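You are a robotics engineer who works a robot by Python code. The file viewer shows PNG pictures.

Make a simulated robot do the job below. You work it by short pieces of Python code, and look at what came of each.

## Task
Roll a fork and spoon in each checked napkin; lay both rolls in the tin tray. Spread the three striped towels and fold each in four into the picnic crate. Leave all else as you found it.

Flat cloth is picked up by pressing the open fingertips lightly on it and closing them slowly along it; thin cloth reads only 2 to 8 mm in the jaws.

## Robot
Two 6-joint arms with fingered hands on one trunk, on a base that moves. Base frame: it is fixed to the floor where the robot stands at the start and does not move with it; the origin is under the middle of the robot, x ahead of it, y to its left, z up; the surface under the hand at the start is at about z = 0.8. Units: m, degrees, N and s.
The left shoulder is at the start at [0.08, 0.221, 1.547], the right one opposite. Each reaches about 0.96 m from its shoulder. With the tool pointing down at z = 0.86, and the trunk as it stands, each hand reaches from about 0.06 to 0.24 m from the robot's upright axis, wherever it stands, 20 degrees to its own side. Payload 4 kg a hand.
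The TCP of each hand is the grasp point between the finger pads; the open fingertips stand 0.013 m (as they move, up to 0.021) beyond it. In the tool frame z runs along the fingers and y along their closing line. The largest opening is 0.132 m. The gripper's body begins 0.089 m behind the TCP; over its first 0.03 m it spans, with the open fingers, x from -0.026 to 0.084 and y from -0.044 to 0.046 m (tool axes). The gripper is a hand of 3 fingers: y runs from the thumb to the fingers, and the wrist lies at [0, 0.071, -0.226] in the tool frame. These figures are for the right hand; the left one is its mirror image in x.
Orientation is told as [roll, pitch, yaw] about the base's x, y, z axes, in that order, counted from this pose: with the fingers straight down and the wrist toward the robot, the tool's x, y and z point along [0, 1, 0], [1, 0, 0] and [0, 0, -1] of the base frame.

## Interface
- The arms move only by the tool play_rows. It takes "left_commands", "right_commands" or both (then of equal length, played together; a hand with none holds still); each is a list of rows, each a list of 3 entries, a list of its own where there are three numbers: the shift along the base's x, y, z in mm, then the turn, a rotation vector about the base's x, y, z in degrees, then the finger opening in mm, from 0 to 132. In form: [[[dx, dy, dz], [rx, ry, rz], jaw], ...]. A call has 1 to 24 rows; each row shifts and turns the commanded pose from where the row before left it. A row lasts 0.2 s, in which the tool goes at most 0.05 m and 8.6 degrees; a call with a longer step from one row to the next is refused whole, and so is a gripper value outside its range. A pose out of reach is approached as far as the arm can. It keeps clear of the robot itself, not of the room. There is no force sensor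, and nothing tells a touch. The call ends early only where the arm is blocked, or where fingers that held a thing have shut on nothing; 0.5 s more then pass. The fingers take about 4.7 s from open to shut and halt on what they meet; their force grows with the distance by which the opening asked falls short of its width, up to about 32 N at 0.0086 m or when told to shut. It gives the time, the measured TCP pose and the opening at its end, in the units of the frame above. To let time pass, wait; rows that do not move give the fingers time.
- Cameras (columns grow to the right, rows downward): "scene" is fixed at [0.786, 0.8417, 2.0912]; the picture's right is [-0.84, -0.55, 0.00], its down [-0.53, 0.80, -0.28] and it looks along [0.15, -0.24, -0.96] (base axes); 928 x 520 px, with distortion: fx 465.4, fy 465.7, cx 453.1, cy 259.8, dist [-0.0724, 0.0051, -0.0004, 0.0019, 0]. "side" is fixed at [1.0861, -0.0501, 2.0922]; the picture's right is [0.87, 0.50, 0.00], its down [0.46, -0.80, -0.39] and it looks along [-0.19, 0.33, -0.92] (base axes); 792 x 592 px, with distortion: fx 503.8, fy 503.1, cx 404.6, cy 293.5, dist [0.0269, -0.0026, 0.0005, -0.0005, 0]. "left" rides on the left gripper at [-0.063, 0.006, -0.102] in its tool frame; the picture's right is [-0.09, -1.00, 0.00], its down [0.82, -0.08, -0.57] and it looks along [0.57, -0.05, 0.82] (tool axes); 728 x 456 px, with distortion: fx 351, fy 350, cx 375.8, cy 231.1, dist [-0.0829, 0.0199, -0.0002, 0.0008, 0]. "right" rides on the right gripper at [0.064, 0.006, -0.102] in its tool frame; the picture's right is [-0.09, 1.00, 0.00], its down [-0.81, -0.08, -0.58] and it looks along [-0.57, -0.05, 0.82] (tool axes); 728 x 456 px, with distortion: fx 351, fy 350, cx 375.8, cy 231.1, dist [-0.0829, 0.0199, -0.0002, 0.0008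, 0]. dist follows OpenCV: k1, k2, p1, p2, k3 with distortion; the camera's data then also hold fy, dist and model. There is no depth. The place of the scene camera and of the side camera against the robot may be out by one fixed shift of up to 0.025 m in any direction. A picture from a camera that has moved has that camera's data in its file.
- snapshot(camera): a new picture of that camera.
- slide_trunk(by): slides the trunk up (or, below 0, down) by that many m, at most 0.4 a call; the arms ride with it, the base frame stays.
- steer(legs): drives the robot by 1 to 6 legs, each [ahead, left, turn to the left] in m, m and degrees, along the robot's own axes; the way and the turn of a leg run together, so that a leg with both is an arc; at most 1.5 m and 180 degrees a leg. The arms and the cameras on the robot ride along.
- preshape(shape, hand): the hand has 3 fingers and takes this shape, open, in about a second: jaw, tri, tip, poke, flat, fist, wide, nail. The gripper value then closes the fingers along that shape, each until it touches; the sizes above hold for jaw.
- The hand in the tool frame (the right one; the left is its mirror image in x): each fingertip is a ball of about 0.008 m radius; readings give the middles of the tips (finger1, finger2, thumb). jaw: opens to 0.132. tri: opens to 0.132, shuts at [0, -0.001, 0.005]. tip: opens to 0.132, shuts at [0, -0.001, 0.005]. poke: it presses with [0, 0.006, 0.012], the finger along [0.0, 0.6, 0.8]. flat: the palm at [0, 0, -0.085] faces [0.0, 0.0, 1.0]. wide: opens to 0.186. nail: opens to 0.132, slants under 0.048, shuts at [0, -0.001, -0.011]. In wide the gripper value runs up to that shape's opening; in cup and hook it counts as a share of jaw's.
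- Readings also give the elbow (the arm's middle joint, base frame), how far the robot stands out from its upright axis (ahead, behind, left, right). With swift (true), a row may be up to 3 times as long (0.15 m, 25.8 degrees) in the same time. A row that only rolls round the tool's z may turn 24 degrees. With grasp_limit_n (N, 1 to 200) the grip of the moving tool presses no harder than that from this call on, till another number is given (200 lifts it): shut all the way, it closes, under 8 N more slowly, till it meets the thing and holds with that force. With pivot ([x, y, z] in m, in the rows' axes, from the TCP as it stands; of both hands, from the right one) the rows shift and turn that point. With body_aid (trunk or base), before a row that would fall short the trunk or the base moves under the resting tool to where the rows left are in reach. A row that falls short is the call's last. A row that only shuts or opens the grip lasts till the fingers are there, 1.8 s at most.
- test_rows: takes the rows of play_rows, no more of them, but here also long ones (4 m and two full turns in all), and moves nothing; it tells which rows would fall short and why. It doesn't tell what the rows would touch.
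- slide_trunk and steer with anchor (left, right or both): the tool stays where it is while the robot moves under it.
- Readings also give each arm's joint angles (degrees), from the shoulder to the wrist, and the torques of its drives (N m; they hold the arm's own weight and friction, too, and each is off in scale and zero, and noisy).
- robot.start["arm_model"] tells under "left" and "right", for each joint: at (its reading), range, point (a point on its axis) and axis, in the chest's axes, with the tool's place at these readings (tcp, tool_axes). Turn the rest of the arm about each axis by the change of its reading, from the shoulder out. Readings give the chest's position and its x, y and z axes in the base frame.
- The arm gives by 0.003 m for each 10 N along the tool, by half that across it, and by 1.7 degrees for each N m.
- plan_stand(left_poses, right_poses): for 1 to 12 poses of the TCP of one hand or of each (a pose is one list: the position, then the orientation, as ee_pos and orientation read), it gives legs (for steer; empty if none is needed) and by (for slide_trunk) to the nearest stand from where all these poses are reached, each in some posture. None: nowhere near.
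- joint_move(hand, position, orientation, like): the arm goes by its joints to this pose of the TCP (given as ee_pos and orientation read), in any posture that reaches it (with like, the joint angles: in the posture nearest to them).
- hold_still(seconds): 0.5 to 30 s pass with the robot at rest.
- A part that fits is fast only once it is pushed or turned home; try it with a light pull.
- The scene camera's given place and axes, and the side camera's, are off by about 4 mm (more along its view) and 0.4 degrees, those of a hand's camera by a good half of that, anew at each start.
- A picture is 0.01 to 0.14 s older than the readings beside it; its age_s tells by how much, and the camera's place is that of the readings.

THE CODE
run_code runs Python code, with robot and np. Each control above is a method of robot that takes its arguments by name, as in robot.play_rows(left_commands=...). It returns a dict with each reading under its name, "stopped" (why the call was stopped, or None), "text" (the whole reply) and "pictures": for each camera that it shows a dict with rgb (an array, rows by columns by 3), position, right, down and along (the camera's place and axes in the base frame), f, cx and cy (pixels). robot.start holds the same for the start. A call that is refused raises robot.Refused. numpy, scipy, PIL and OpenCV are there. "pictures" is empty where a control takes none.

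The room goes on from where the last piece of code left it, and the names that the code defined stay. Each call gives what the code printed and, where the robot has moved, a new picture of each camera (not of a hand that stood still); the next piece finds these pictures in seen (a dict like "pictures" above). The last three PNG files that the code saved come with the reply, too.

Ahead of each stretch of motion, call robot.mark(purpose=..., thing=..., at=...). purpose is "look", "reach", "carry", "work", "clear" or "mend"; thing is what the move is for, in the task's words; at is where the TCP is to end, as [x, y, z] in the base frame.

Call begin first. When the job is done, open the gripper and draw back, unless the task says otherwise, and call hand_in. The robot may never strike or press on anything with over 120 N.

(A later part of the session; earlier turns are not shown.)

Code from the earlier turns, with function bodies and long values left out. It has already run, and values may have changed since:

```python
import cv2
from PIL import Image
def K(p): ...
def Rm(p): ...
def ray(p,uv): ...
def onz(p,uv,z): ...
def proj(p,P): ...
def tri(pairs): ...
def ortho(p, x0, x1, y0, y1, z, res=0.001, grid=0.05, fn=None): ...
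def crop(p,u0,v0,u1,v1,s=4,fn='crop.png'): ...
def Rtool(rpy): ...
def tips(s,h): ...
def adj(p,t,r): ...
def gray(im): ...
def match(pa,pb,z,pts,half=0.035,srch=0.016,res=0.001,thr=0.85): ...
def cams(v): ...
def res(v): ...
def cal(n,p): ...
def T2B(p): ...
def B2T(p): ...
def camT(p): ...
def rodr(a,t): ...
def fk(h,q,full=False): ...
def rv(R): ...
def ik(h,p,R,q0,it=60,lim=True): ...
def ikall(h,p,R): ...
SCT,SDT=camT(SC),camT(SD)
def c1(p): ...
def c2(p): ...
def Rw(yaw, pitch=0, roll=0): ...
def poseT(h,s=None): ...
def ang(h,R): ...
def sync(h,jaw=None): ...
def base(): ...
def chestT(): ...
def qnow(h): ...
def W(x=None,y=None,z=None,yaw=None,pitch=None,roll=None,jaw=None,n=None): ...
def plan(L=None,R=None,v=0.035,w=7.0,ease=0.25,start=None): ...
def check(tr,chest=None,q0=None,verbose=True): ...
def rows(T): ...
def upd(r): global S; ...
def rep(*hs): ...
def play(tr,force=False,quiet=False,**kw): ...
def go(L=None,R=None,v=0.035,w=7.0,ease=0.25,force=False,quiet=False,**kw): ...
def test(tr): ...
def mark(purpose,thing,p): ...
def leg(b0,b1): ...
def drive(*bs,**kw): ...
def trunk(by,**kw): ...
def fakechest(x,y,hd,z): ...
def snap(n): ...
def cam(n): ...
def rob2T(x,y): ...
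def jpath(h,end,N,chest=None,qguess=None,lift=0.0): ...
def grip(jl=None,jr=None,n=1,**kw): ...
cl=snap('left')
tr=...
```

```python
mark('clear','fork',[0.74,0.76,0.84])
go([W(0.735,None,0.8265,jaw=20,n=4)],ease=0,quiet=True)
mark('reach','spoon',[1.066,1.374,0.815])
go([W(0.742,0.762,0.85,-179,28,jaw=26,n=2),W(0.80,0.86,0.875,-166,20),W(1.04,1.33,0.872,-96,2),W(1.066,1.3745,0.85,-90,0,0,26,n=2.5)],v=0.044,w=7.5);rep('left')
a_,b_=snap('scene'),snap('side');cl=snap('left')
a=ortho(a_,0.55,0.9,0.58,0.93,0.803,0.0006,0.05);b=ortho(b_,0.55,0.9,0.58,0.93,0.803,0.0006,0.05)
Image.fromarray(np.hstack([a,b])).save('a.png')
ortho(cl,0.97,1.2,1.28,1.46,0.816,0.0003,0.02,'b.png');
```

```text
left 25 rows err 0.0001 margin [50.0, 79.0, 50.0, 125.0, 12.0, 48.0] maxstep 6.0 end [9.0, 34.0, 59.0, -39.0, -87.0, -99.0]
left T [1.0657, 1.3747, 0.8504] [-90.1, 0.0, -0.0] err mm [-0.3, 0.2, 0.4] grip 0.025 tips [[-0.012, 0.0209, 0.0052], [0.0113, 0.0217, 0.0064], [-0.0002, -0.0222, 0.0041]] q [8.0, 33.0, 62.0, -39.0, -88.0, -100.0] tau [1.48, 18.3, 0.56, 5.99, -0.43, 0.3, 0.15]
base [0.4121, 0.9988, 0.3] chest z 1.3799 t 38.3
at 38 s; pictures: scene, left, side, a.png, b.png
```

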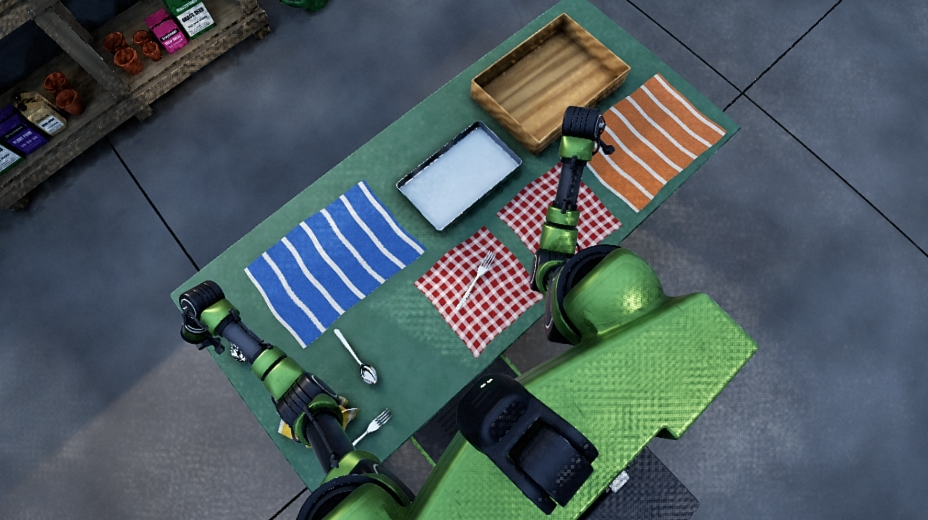

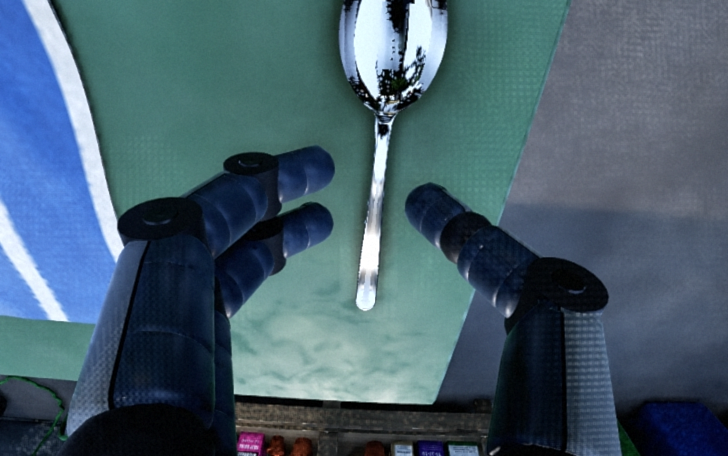

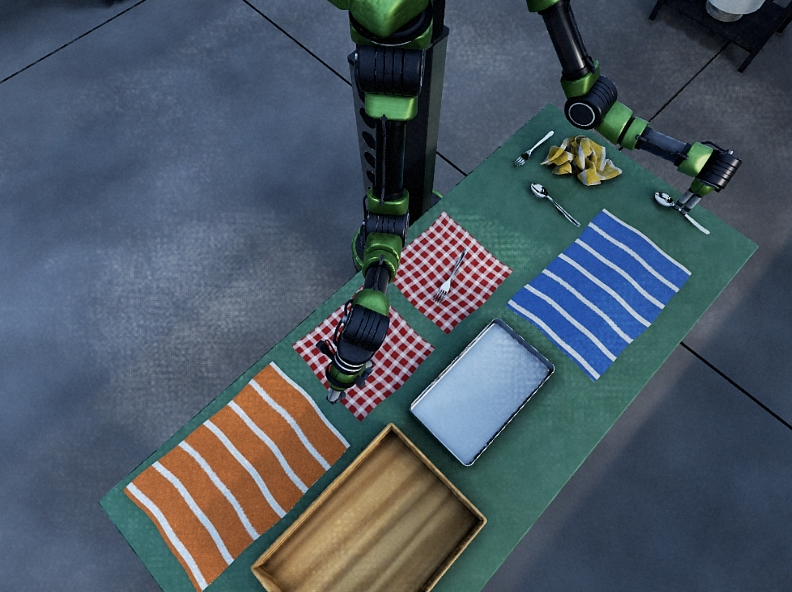

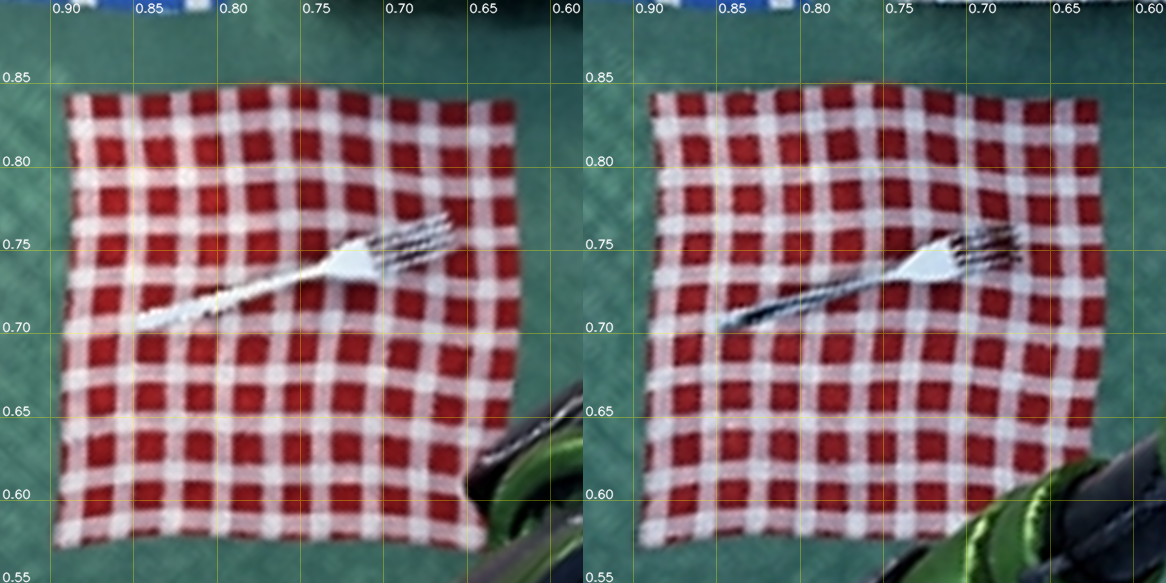

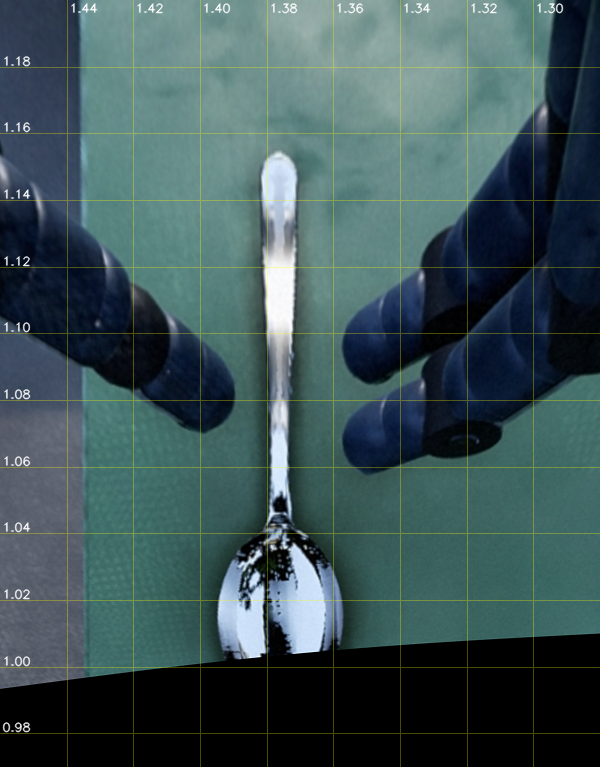

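```python
def cen(p,ax,val,lo,hi,z):
    t=np.linspace(lo,hi,161);out=[]
    for d in(-0.003,0,0.003):
        P=np.c_[np.full_like(t,val+d),t,np.full_like(t,z)] if ax=='x' else np.c_[t,np.full_like(t,val+d),np.full_like(t,z)]
        u=proj(p,P).astype(np.float32);g=cv2.remap(p['rgb'][...,0].astype(np.float32),u[:,:1],u[:,1:],cv2.INTER_LINEAR).ravel()
        wv=np.clip(g-np.median(g)-0.3*(g.max()-np.median(g)),0,None);out.append((wv*t).sum()/wv.sum())
    return np.mean(out)
def prof(ax,vals,c):
    for val in vals:
        d=[(cen(SCT,ax,val,c-0.025,c+0.025,z),cen(SDT,ax,val,c-0.025,c+0.025,z)) for z in(0.805,0.815)]
        e0,e1=d[0][0]-d[0][1],d[1][0]-d[1][1];f=e0/(e0-e1);print('  ',val,'z %.4f'%(0.805+0.01*f),'c %.4f'%(d[0][0]+f*(d[1][0]-d[0][0])))
print('sp2');prof('x',[1.05,1.06,1.07,1.08,1.10,1.13,1.155],1.378)
print('sp1');prof('x',[0.77,0.78,0.79,0.80,0.82,0.85,0.875],1.14)
print('f2');prof('x',[0.92,0.95,0.975,0.99,1.0,1.01,1.02],1.31)
```

```text
sp2
   1.05 z 0.8172 c 1.3756
   1.06 z 0.8160 c 1.3757
   1.07 z 0.8144 c 1.3756
   1.08 z 0.8124 c 1.3755
   1.1 z 0.8082 c 1.3760
   1.13 z 0.8038 c 1.3757
   1.155 z 0.8021 c 1.3757
sp1
   0.77 z 0.8178 c 1.1405
   0.78 z 0.8160 c 1.1405
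   0.79 z 0.8144 c 1.1401
   0.8 z 0.8122 c 1.1398
   0.82 z 0.8089 c 1.1391
   0.85 z 0.8032 c 1.1382
   0.875 z 0.8025 c 1.1370
f2
   0.92 z 0.8021 c 1.3085
   0.95 z 0.8052 c 1.3080
   0.975 z 0.8080 c 1.3079
   0.99 z 0.8087 c 1.3084
   1.0 z 0.8104 c 1.3082
   1.01 z 0.8110 c 1.3084
   1.02 z 0.8116 c 1.3081
at 38 s; pictures: none, as the robot has not moved
```

```python
go([W(1.066,1.376,0.818,-90,0,0,18)],v=0.012);rep('left')
grip(0,grasp_limit_n=5);rep('left');Image.fromarray(snap('left')['rgb']).save('a.png')
mark('carry','spoon',[0.752,0.766,0.823])
go([W(z=0.84)],v=0.008);rep('left')
```

```text
left 4 rows err 0.0000 margin [98.0, 89.0, 51.0, 124.0, 28.0, 73.0] maxstep 2.0 end [9.0, 35.0, 53.0, -40.0, -83.0, -96.0]
left T [1.0654, 1.3771, 0.8181] [-90.1, -0.1, -0.0] err mm [-0.6, 1.1, 0.1] grip 0.0172 tips [[-0.0115, 0.0169, 0.006], [0.0131, 0.0164, 0.0055], [0.0001, -0.0182, 0.0046]] q [9.0, 33.0, 56.0, -40.0, -83.0, -96.0] tau [1.46, 18.67, 0.15, 5.79, -0.41, 0.28, 0.21]
base [0.4121, 0.9988, 0.3] chest z 1.3799 t 39.6
left T [1.066, 1.377, 0.8177] [-90.1, -0.1, -0.0] err mm [0.0, 1.0, -0.3] grip 0.0008 tips [[-0.0117, 0.0074, 0.005], [0.0127, 0.0072, 0.0045], [0.0, -0.0071, 0.0038]] q [9.0, 34.0, 56.0, -40.0, -83.0, -96.0] tau [1.65, 18.98, 0.12, 6.45, -0.4, 0.26, 0.14]
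base [0.4121, 0.9988, 0.3] chest z 1.3799 t 41.5
left 4 rows err 0.0000 margin [98.0, 89.0, 51.0, 124.0, 29.0, 74.0] maxstep 1.0 end [9.0, 34.0, 58.0, -39.0, -86.0, -98.0]
left T [1.0664, 1.3765, 0.8401] [-90.1, -0.1, -0.0] err mm [0.4, 0.5, 0.1] grip 0.0008 tips [[-0.0117, 0.0074, 0.005], [0.0127, 0.0072, 0.0045], [0.0, -0.0071, 0.0038]] q [9.0, 33.0, 60.0, -40.0, -86.0, -99.0] tau [1.34, 19.21, -0.49, 6.14, -0.34, 0.16, 0.03]
base [0.4121, 0.9988, 0.3] chest z 1.3799 t 42.7
at 43 s; pictures: scene, left, side, a.png
```

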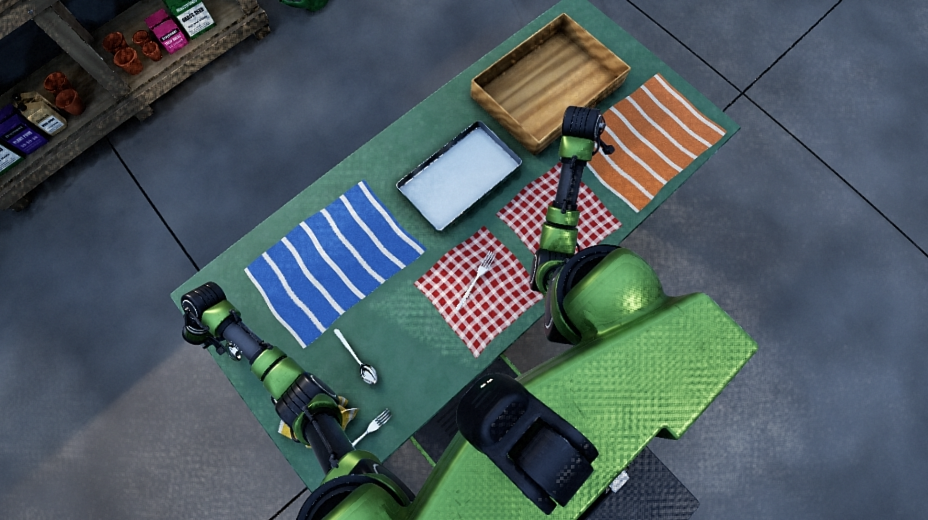

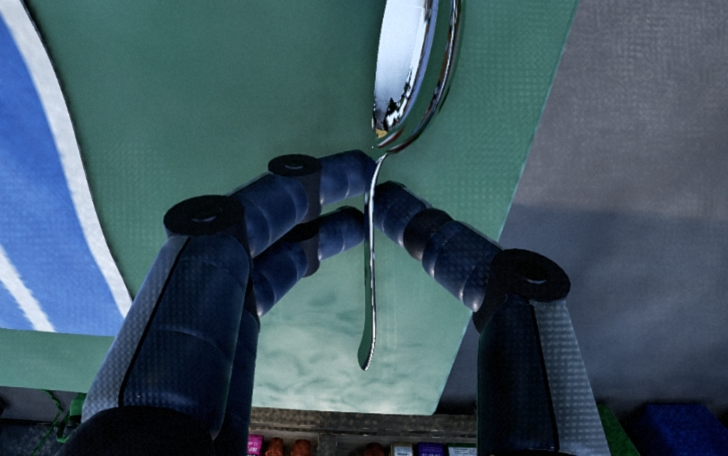

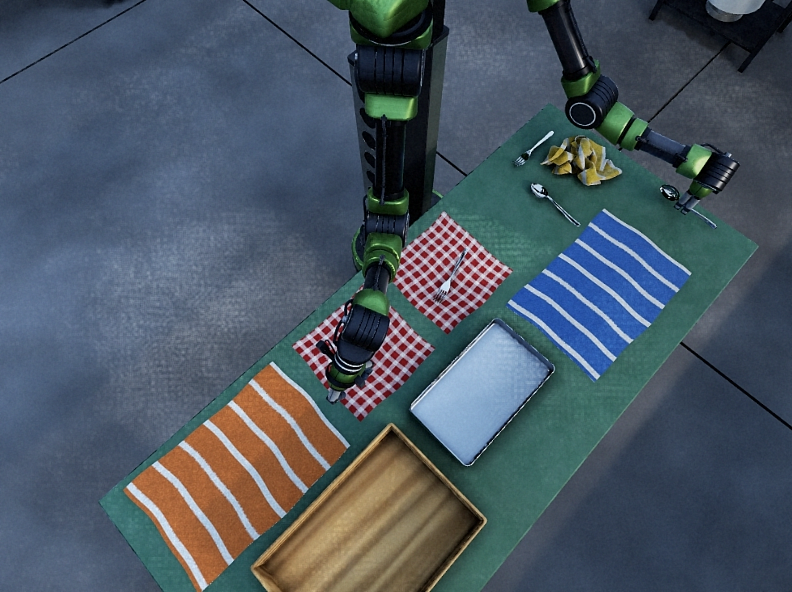

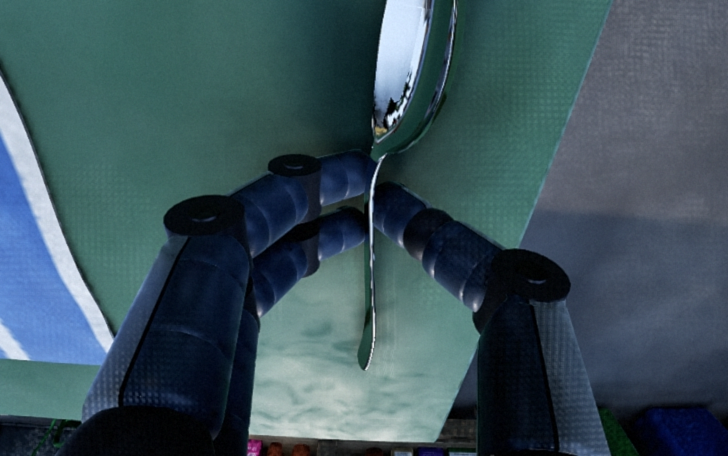

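```python
go([W(1.045,1.335,0.875,-96),W(0.79,0.85,0.878,-170,8),W(0.749,0.766,0.85,-180,12,n=3),W(z=0.8295,n=2.5)],v=0.04,w=6.5);rep('left')
```

```text
left 24 rows err 0.0001 margin [45.0, 74.0, 43.0, 125.0, 18.0, 49.0] maxstep 8.0 end [-62.0, 20.0, 80.0, -24.0, -87.0, -119.0]
left T [0.749, 0.7655, 0.83] [-179.9, 12.2, -0.1] err mm [-0.0, -0.5, 0.5] grip 0.0 tips [[-0.0115, 0.0059, 0.0036], [0.0122, 0.0051, 0.0047], [0.0, -0.0053, 0.002]] q [-62.0, 20.0, 81.0, -24.0, -87.0, -119.0] tau [1.39, 15.62, 0.19, 6.44, -0.1, 0.4, 0.19]
base [0.4121, 0.9988, 0.3] chest z 1.3799 t 48.1
at 48 s; pictures: scene, left, side
```

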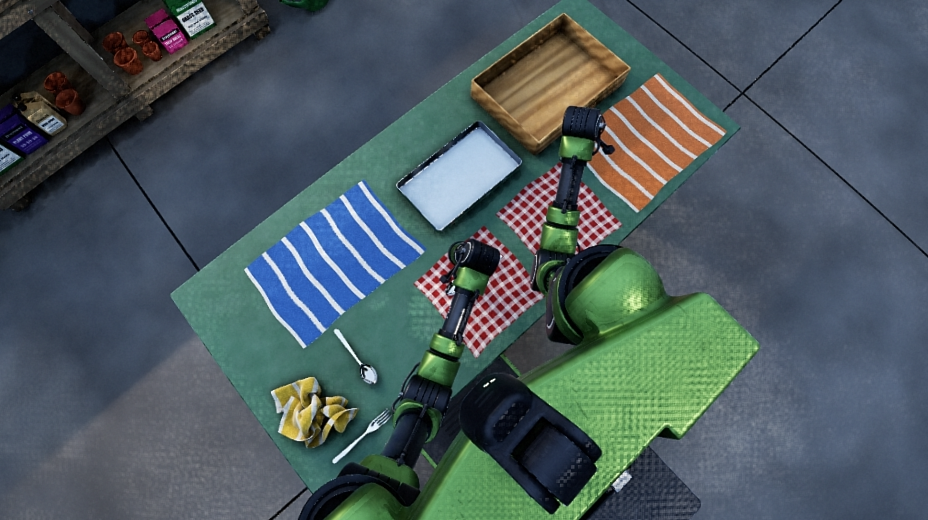

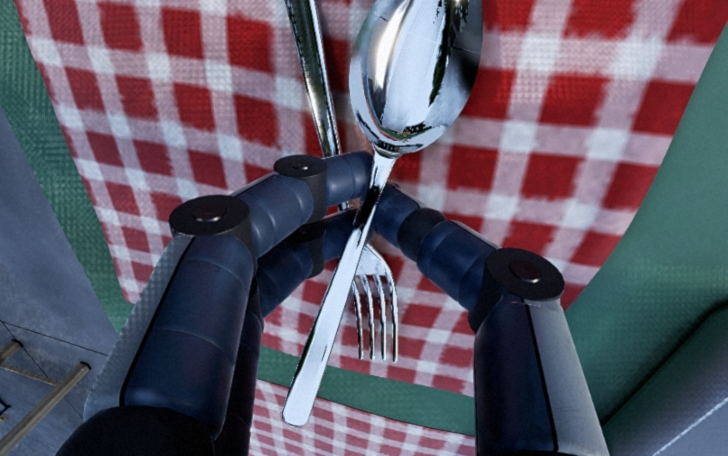

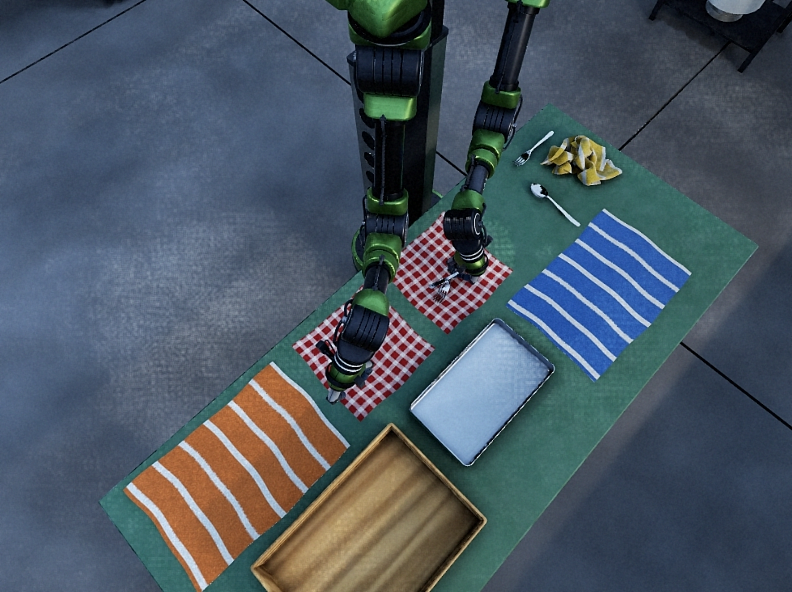

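```python
cl,b_,a_=snap('left'),snap('side'),snap('scene')
A=crop(b_,410,240,500,330,8,None);B=crop(a_,420,230,510,320,8,None);Image.fromarray(np.hstack([A,B])).save('a.png')
for z in(0.815,0.825,0.835,0.845):
    P=onz(cl,[(385,155),(293,424),(420,30)],z);print(z,P.round(3).tolist(),np.linalg.norm(P[0]-P[1]).round(3),proj(b_,P).round(1).tolist())
print(onz(cl,[(378,358)],0.823),onz(cl,[(300,0),(333,150)],0.81))
```

```text
0.815 [[0.748, 0.78, 0.815], [0.702, 0.556, 0.815], [0.754, 0.821, 0.815]] 0.229 [[461.9, 271.7], [393.2, 314.7], [473.2, 263.7]]
0.825 [[0.749, 0.784, 0.825], [0.708, 0.579, 0.825], [0.755, 0.822, 0.825]] 0.209 [[463.6, 269.5], [400.8, 308.9], [474.1, 262.1]]
0.835 [[0.751, 0.789, 0.835], [0.713, 0.603, 0.835], [0.756, 0.822, 0.835]] 0.19 [[465.5, 267.3], [408.4, 303.0], [474.9, 260.6]]
0.845 [[0.752, 0.793, 0.845], [0.718, 0.626, 0.845], [0.757, 0.823, 0.845]] 0.17 [[467.3, 265.1], [416.0, 297.1], [475.8, 259.0]]
[[0.75787178 0.67518652 0.823     ]] [[0.71448479 0.82525475 0.81      ]
 [0.7271612  0.77660376 0.81      ]]
at 48 s; pictures: a.png
```

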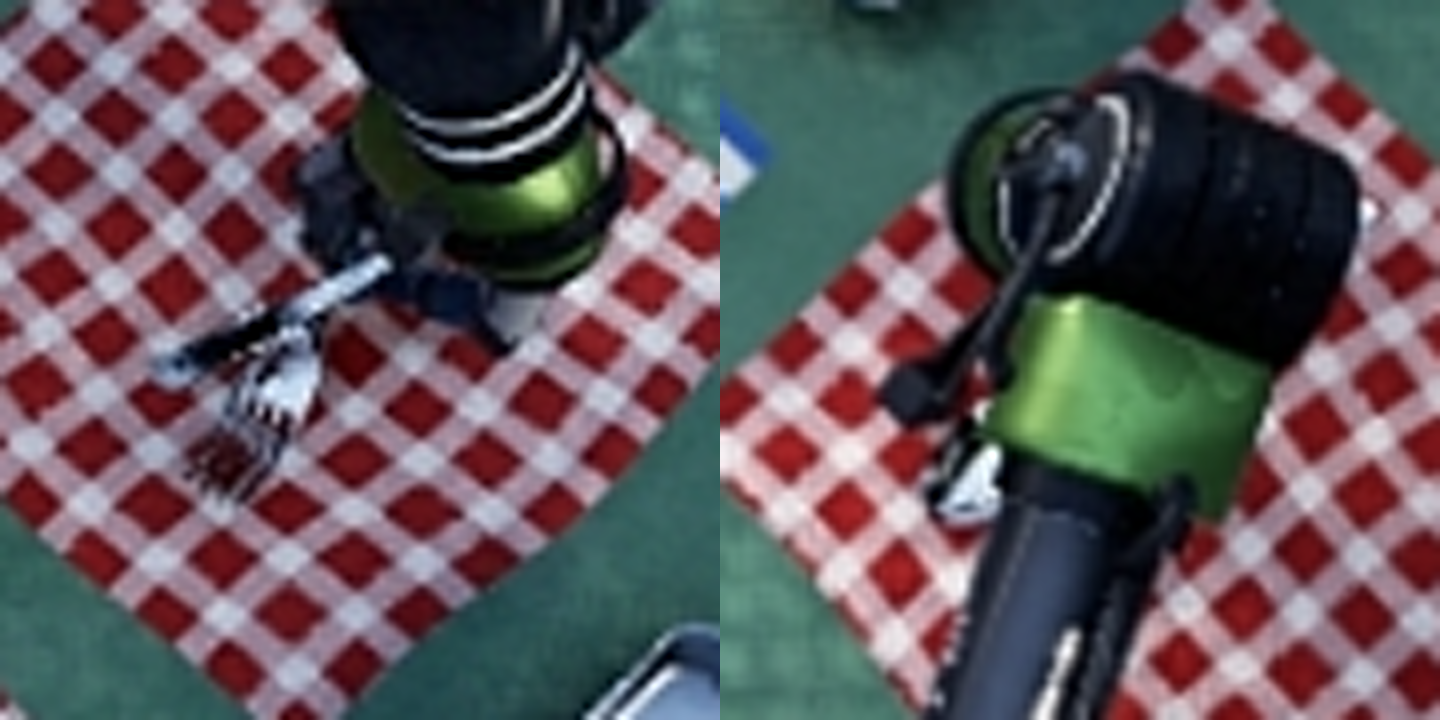

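```python
go([W(0.757,0.766,0.826,-176,4,n=2)],ease=0,quiet=True)
mark('clear','spoon',[0.74,0.79,0.85])
grip(24)
go([W(0.755,0.772,0.842,-178,2,jaw=30,n=2),W(0.745,0.785,0.852,-180,0,jaw=34,n=1.5)],quiet=True);rep('left')
a_,b_=snap('scene'),snap('side');cl=snap('left')
a=ortho(cl,0.62,0.86,0.6,0.92,0.812,0.0005,0.05);b=ortho(b_,0.62,0.86,0.6,0.92,0.812,0.0005,0.05)
Image.fromarray(np.hstack([a,b])).save('a.png')
```

```text
left T [0.745, 0.7854, 0.8526] [-179.8, -0.0, -0.3] err mm [0.0, 0.4, 0.6] grip 0.0331 tips [[-0.0125, 0.0257, 0.0064], [0.012, 0.0248, 0.0046], [-0.0008, -0.0264, 0.0033]] q [-67.0, 14.0, 92.0, -36.0, -88.0, -117.0] tau [1.43, 12.04, 0.08, 6.85, -0.38, 0.5, 0.15]
base [0.4121, 0.9988, 0.3] chest z 1.3799 t 51.6
at 52 s; pictures: scene, left, side, a.png
```

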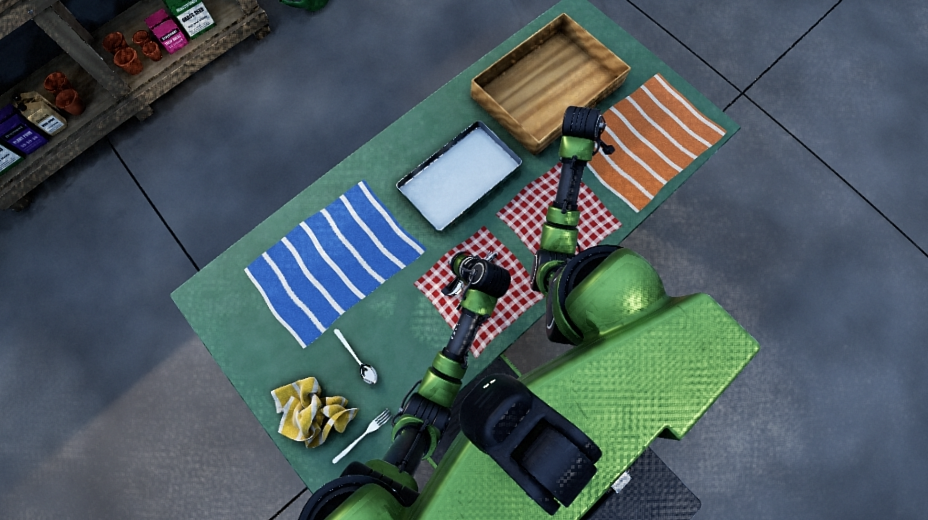

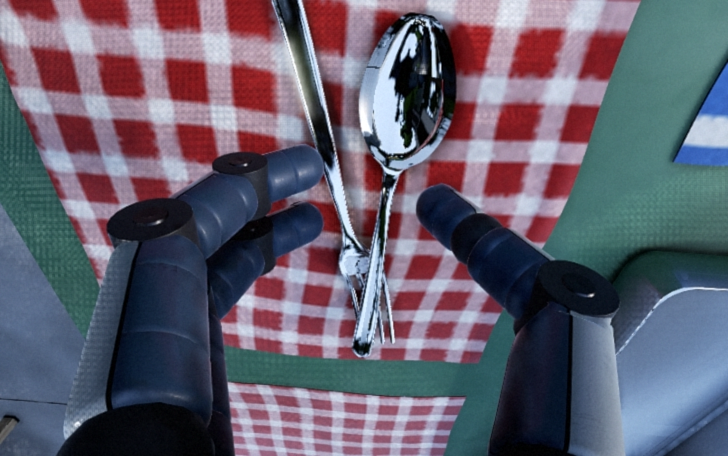

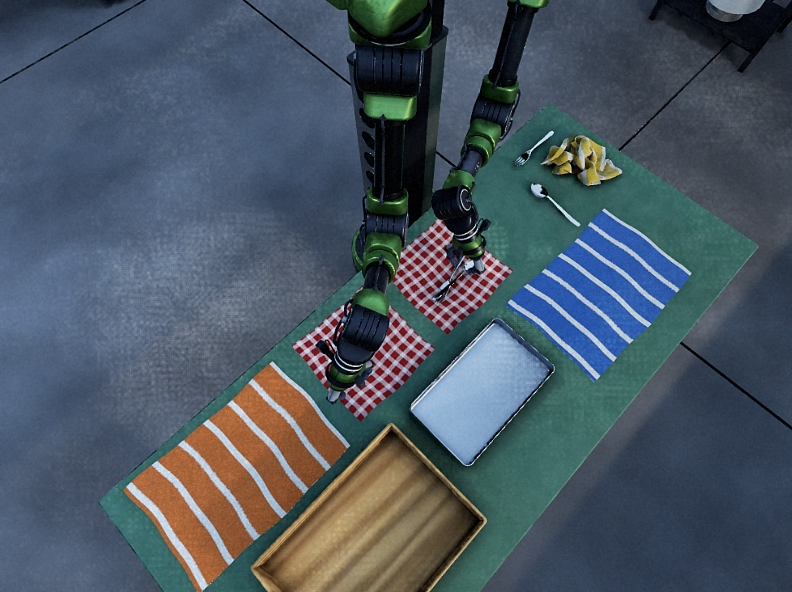

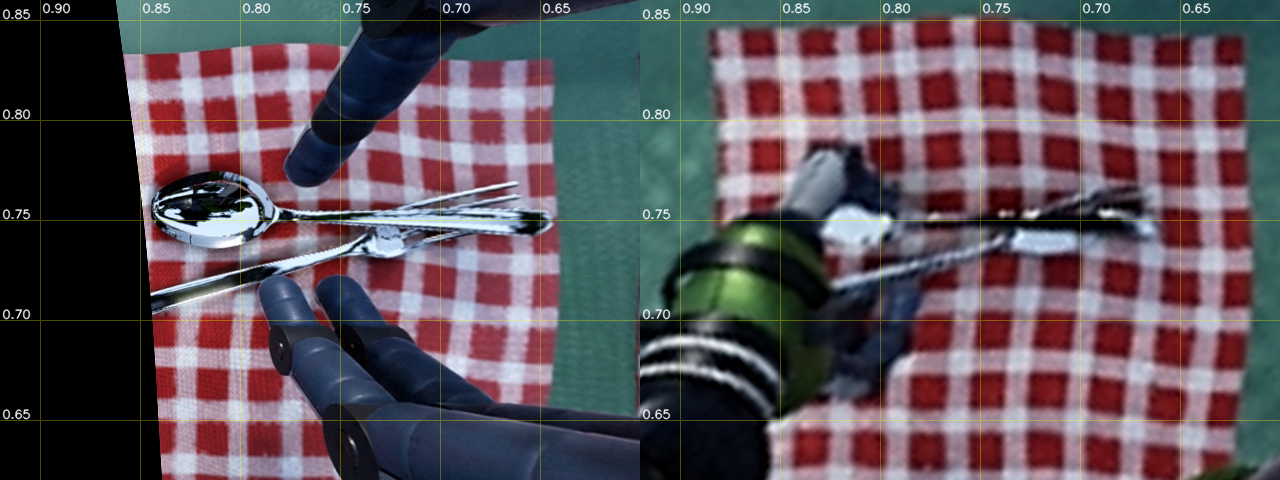

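```python
mark('mend','fork',[0.752,0.79,0.819])
go([W(0.741,0.79,0.838,jaw=66,n=5),W(z=0.8188,n=2.5),W(0.753,jaw=44,n=5)],ease=0.1,quiet=True);rep('left')
Image.fromarray(snap('left')['rgb']).save('b.png')
mark('clear','fork',[0.80,0.86,0.87])
go([W(0.75,0.79,0.84,jaw=50,n=2.5),W(0.76,0.83,0.87,jaw=46,n=2)],quiet=True);rep('left')
a_,b_=snap('scene'),snap('side');cl=snap('left')
a=ortho(cl,0.62,0.86,0.6,0.92,0.812,0.0005,0.05);b=ortho(b_,0.62,0.86,0.6,0.92,0.812,0.0005,0.05)
Image.fromarray(np.hstack([a,b])).save('a.png')
```

```text
left T [0.7534, 0.7897, 0.8193] [-179.8, 0.1, -0.2] err mm [0.4, -0.3, 0.5] grip 0.0433 tips [[-0.0122, 0.0303, 0.0056], [0.0123, 0.03, 0.0044], [-0.0001, -0.0293, 0.004]] q [-66.0, 13.0, 87.0, -36.0, -83.0, -115.0] tau [1.21, 12.61, 0.14, 6.38, -0.31, 0.42, 0.15]
base [0.4121, 0.9988, 0.3] chest z 1.3799 t 54.9
left T [0.76, 0.8299, 0.8704] [-179.8, 0.1, -0.3] err mm [0.0, -0.1, 0.4] grip 0.046 tips [[-0.0118, 0.0307, 0.005], [0.0119, 0.0309, 0.0046], [0.0003, -0.0319, 0.0038]] q [-63.0, 9.0, 101.0, -35.0, -89.0, -123.0] tau [1.71, 11.81, -0.23, 5.74, -0.4, 0.3, 0.06]
base [0.4121, 0.9988, 0.3] chest z 1.3799 t 56.7
at 57 s; pictures: scene, left, side, b.png, a.png
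```

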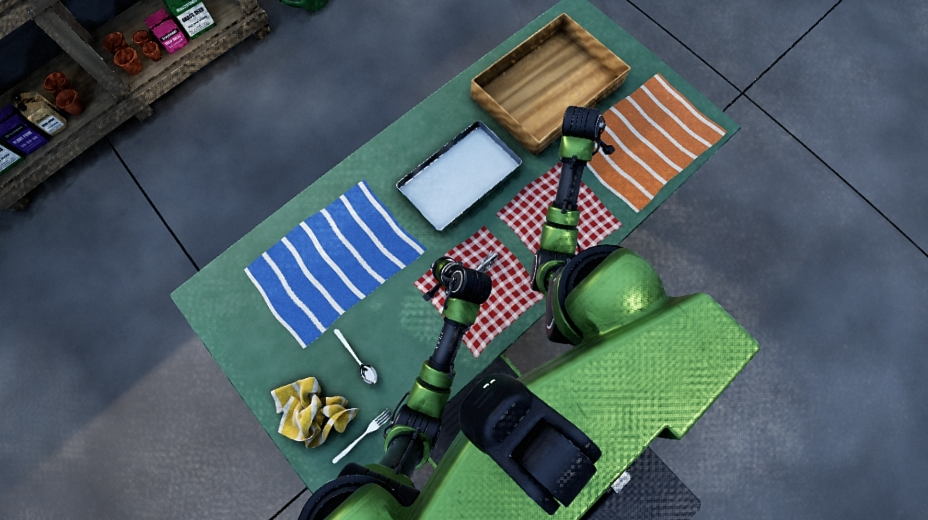

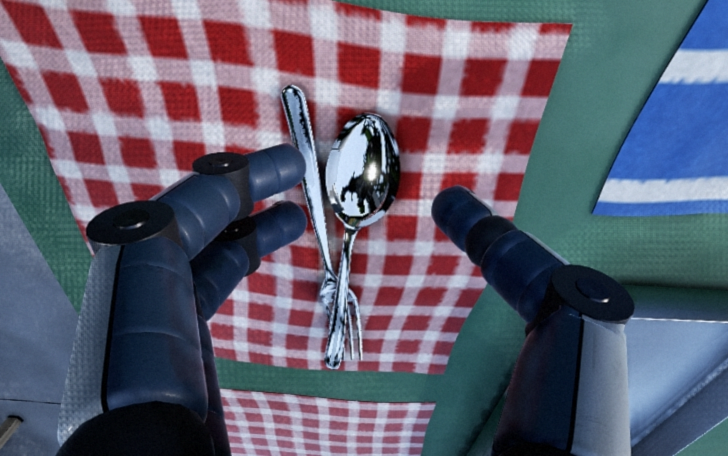

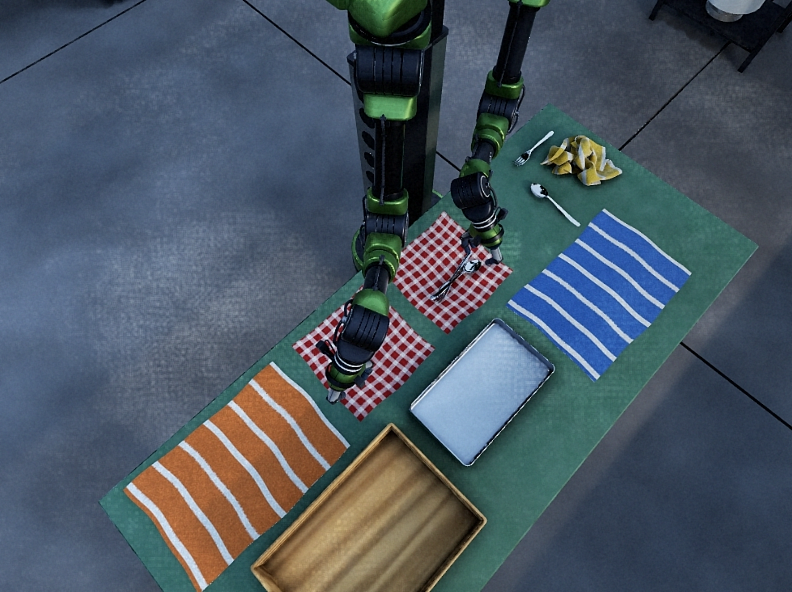

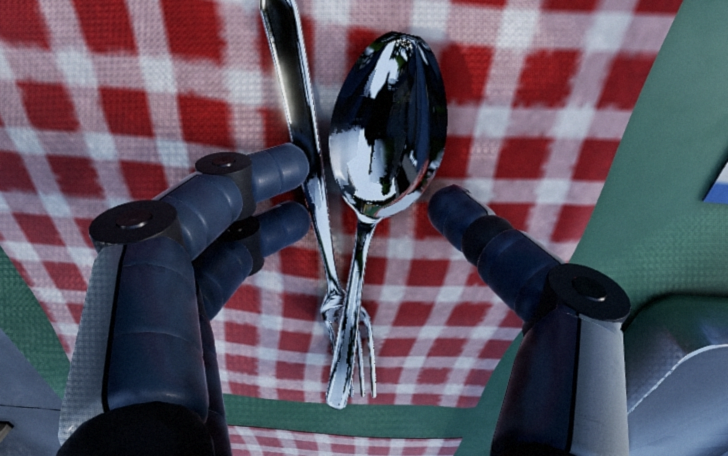

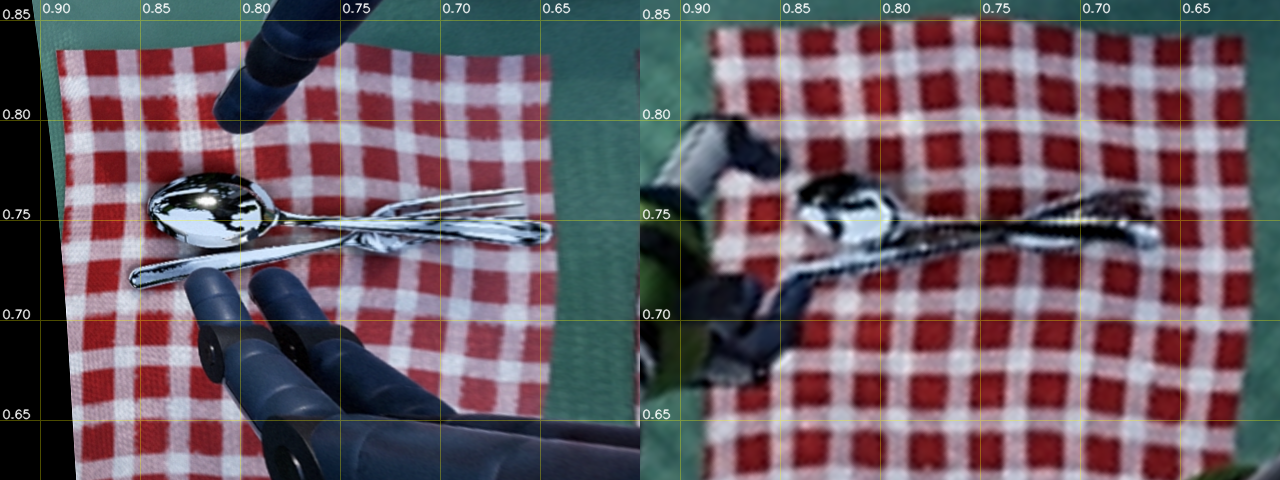

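```python
mark('reach','checked napkin',[0.814,0.857,0.813])
drive((0.20,0.757,0),anchor='left');rep()
tr=plan([W(0.79,0.845,0.865,-180,0,0,36),W(0.814,0.857,0.845,-180,1.5,0,32)],[W(0.76,0.50,0.92,160,0,0,36),W(0.812,0.657,0.845,180,1.5,0,32)],v=0.042,w=7.5)
play(tr);rep()
```

```text
left T [0.7557, 0.8265, 0.8705] [-180.5, 0.0, -0.4] err mm [0.0, 0.0, 0.0] grip 0.046 tips [[-0.0118, 0.0307, 0.005], [0.0119, 0.0309, 0.0046], [0.0003, -0.0319, 0.0038]] q [-19.0, 9.0, 101.0, -12.0, -72.0, -161.0] tau [1.65, 11.49, -0.1, 6.49, -0.01, 0.67, 0.23]
right T [0.5679, 0.0912, 0.9584] [94.8, -0.0, -0.3] err mm [0.0, 0.0, 0.0] grip 0.0456 tips [[0.0126, 0.0314, 0.0046], [-0.0123, 0.0304, 0.0047], [0.0009, -0.0313, 0.0041]] q [52.0, 19.0, 103.0, -21.0, -87.0, -152.0] tau [-0.73, 6.67, 1.05, 8.62, 0.02, 0.51, -0.43]
base [0.1983, 0.7528, -0.4] chest z 1.3799 t 64.1
left 18 rows err 0.0001 margin [88.0, 76.0, 47.0, 152.0, 44.0, 7.0] maxstep 2.0 end [-13.0, 17.0, 85.0, -9.0, -65.0, -165.0]
right 18 rows err 0.0001 margin [56.0, 74.0, 32.0, 143.0, 28.0, 8.0] maxstep 6.0 end [-15.0, 18.0, 85.0, -10.0, -65.0, -164.0]
arm gap (axes) 0.200
left T [0.8136, 0.8577, 0.8453] [-180.0, 1.5, -0.1] err mm [-0.4, 0.7, 0.3] grip 0.032 tips [[-0.0113, 0.0238, 0.0056], [0.0117, 0.0245, 0.0057], [-0.0004, -0.025, 0.004]] q [-13.0, 16.0, 87.0, -9.0, -66.0, -165.0] tau [1.79, 14.29, -0.3, 6.97, 0.02, 0.65, 0.22]
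right T [0.8126, 0.6568, 0.8448] [180.0, 1.4, 0.1] err mm [0.6, -0.2, -0.2] grip 0.0331 tips [[0.013, 0.0244, 0.0051], [-0.0117, 0.0239, 0.005], [-0.0002, -0.025, 0.0044]] q [-15.0, 17.0, 86.0, -10.0, -66.0, -164.0] tau [0.07, 6.51, 1.77, 9.53, -0.04, 0.36, -0.4]
base [0.1983, 0.7528, -0.4] chest z 1.3799 t 68.9
at 69 s; pictures: scene, right, left, side
```

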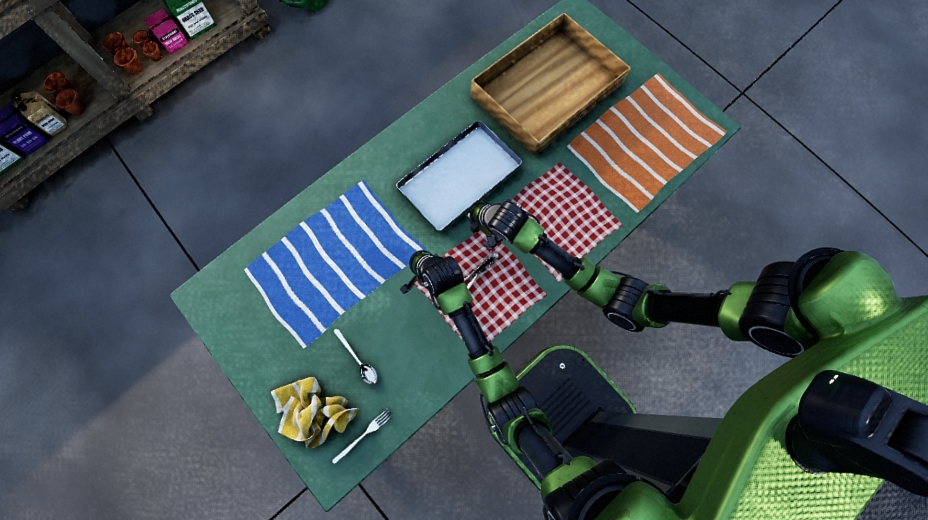

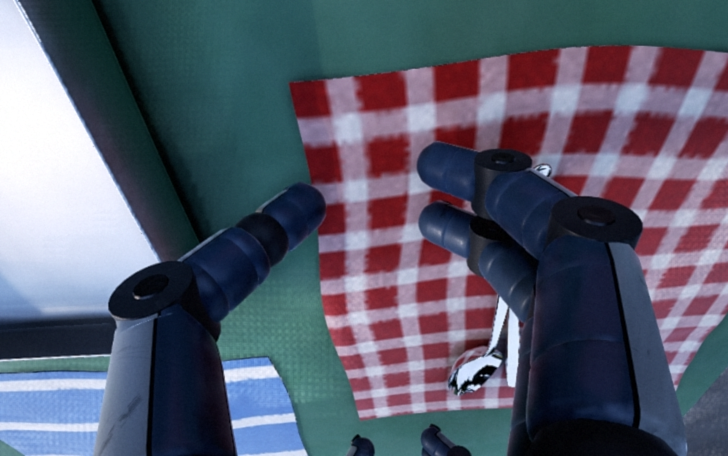

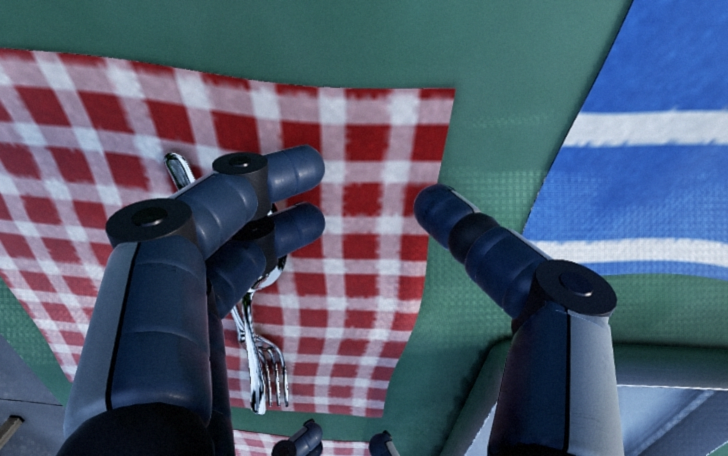

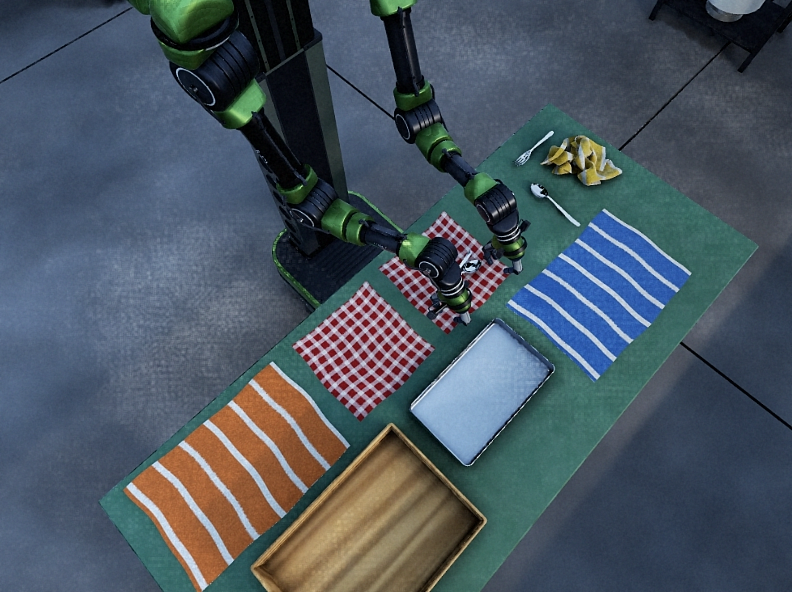

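```python
go([W(0.8125,0.866,0.825,n=1.5),W(z=0.813,n=2)],[W(0.8105,0.646,0.825,n=1.5),W(z=0.813,n=2)],quiet=True,grasp_limit_n=20);rep()
go([W(0.7965,jaw=0,n=8)],[W(0.7945,jaw=0,n=8)],ease=0,quiet=True);rep()
```

```text
left T [0.8123, 0.8669, 0.8151] [-180.0, 1.4, -0.2] err mm [-0.2, 0.9, 2.1] grip 0.032 tips [[-0.0113, 0.0238, 0.0056], [0.0117, 0.0245, 0.0057], [-0.0004, -0.025, 0.004]] q [-12.0, 16.0, 83.0, -9.0, -61.0, -166.0] tau [1.31, 11.96, 0.44, 5.43, 0.1, 0.32, 0.15]
right T [0.8108, 0.6458, 0.815] [180.0, 1.3, 0.1] err mm [0.3, -0.2, 2.0] grip 0.0335 tips [[0.013, 0.0244, 0.0051], [-0.0117, 0.0239, 0.005], [-0.0002, -0.025, 0.0044]] q [-14.0, 16.0, 83.0, -10.0, -61.0, -165.0] tau [0.35, 4.97, 1.21, 8.05, -0.04, 0.44, -0.29]
base [0.1983, 0.7528, -0.4] chest z 1.3801 t 70.0
left T [0.7967, 0.8665, 0.8148] [-180.0, 1.4, -0.2] err mm [0.2, 0.5, 1.8] grip 0.0 tips [[-0.0115, 0.0052, 0.0044], [0.0114, 0.0043, 0.006], [0.0012, -0.0056, 0.0036]] q [-13.0, 13.0, 86.0, -9.0, -62.0, -165.0] tau [1.47, 10.64, 0.54, 5.44, 0.21, 0.21, 0.13]
right T [0.7945, 0.6453, 0.8127] [180.0, 1.4, 0.1] err mm [0.0, -0.7, -0.3] grip 0.0047 tips [[0.0126, 0.0022, 0.0016], [-0.0122, 0.0026, 0.0018], [0.0002, -0.0022, -0.0013]] q [-14.0, 14.0, 86.0, -10.0, -62.0, -164.0] tau [-0.57, 6.64, 1.6, 9.38, -0.07, 0.39, -0.46]
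base [0.1983, 0.7528, -0.4] chest z 1.38 t 72.2
at 72 s; pictures: scene, right, left, side
```

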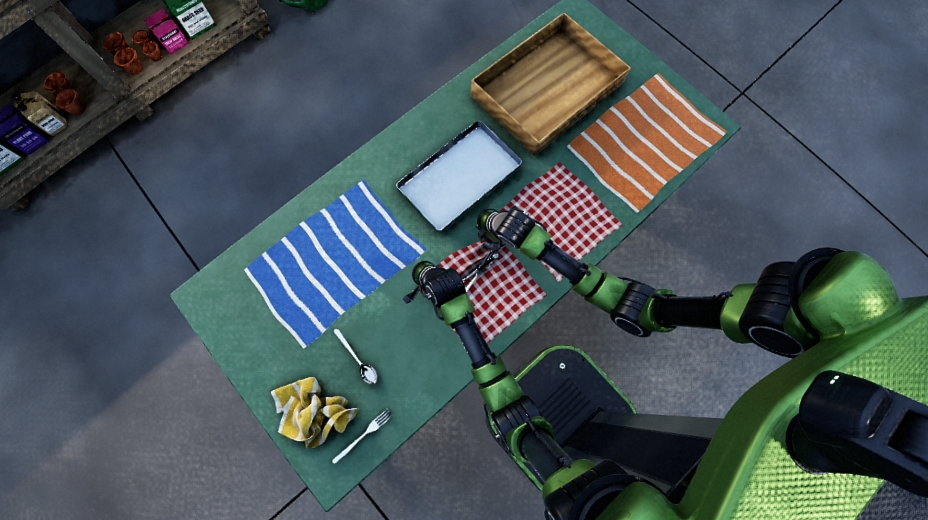

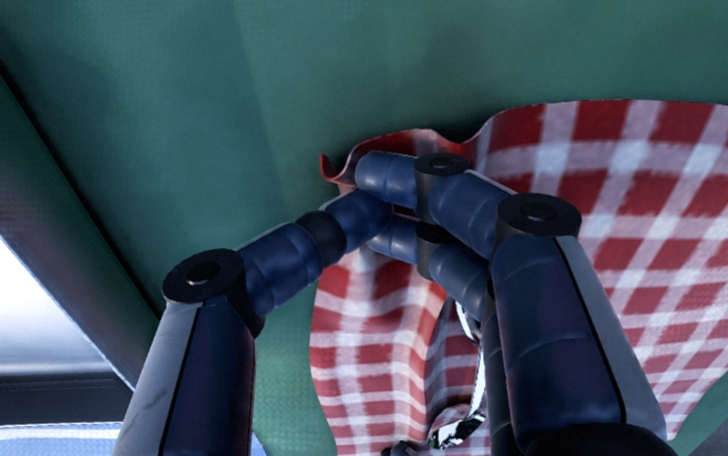

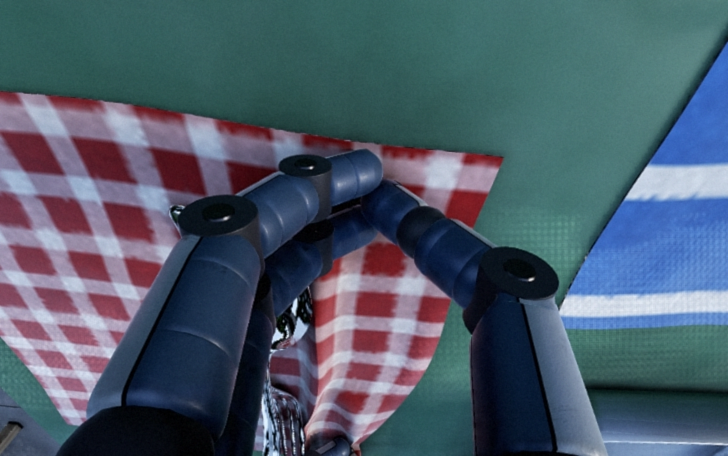

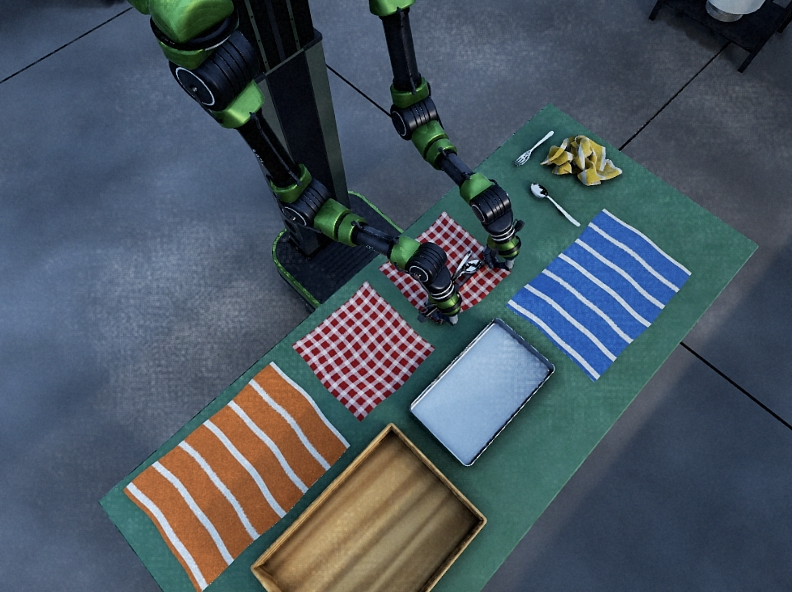

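```python
cl,cr,b_,a_=snap('left'),snap('right'),snap('side'),snap('scene')
def gam(im,g=0.6): return (255*(im/255.)**g).astype(np.uint8)
A=gam(crop(cr,260,80,560,400,3,None));B=gam(crop(cl,230,110,530,430,3,None));Image.fromarray(np.hstack([A,B])).save('a.png')
a=ortho(a_,0.55,0.9,0.58,0.93,0.803,0.0006,0.05);b=ortho(b_,0.55,0.9,0.58,0.93,0.803,0.0006,0.05)
Image.fromarray(np.hstack([a,b])).save('b.png')
print(onz(cl,[(504,156),(470,235),(440,340),(380,144),(150,105)],0.802).round(4))
print(robot.snapshot(camera='left')['text'][:1500])
```

```text
[[0.8399 0.8862 0.802 ]
 [0.8363 0.8514 0.802 ]
 [0.8378 0.7839 0.802 ]
 [0.7962 0.8858 0.802 ]
 [0.7174 0.8927 0.802 ]]
taken
at 72 s; pictures: a.png, b.png
```

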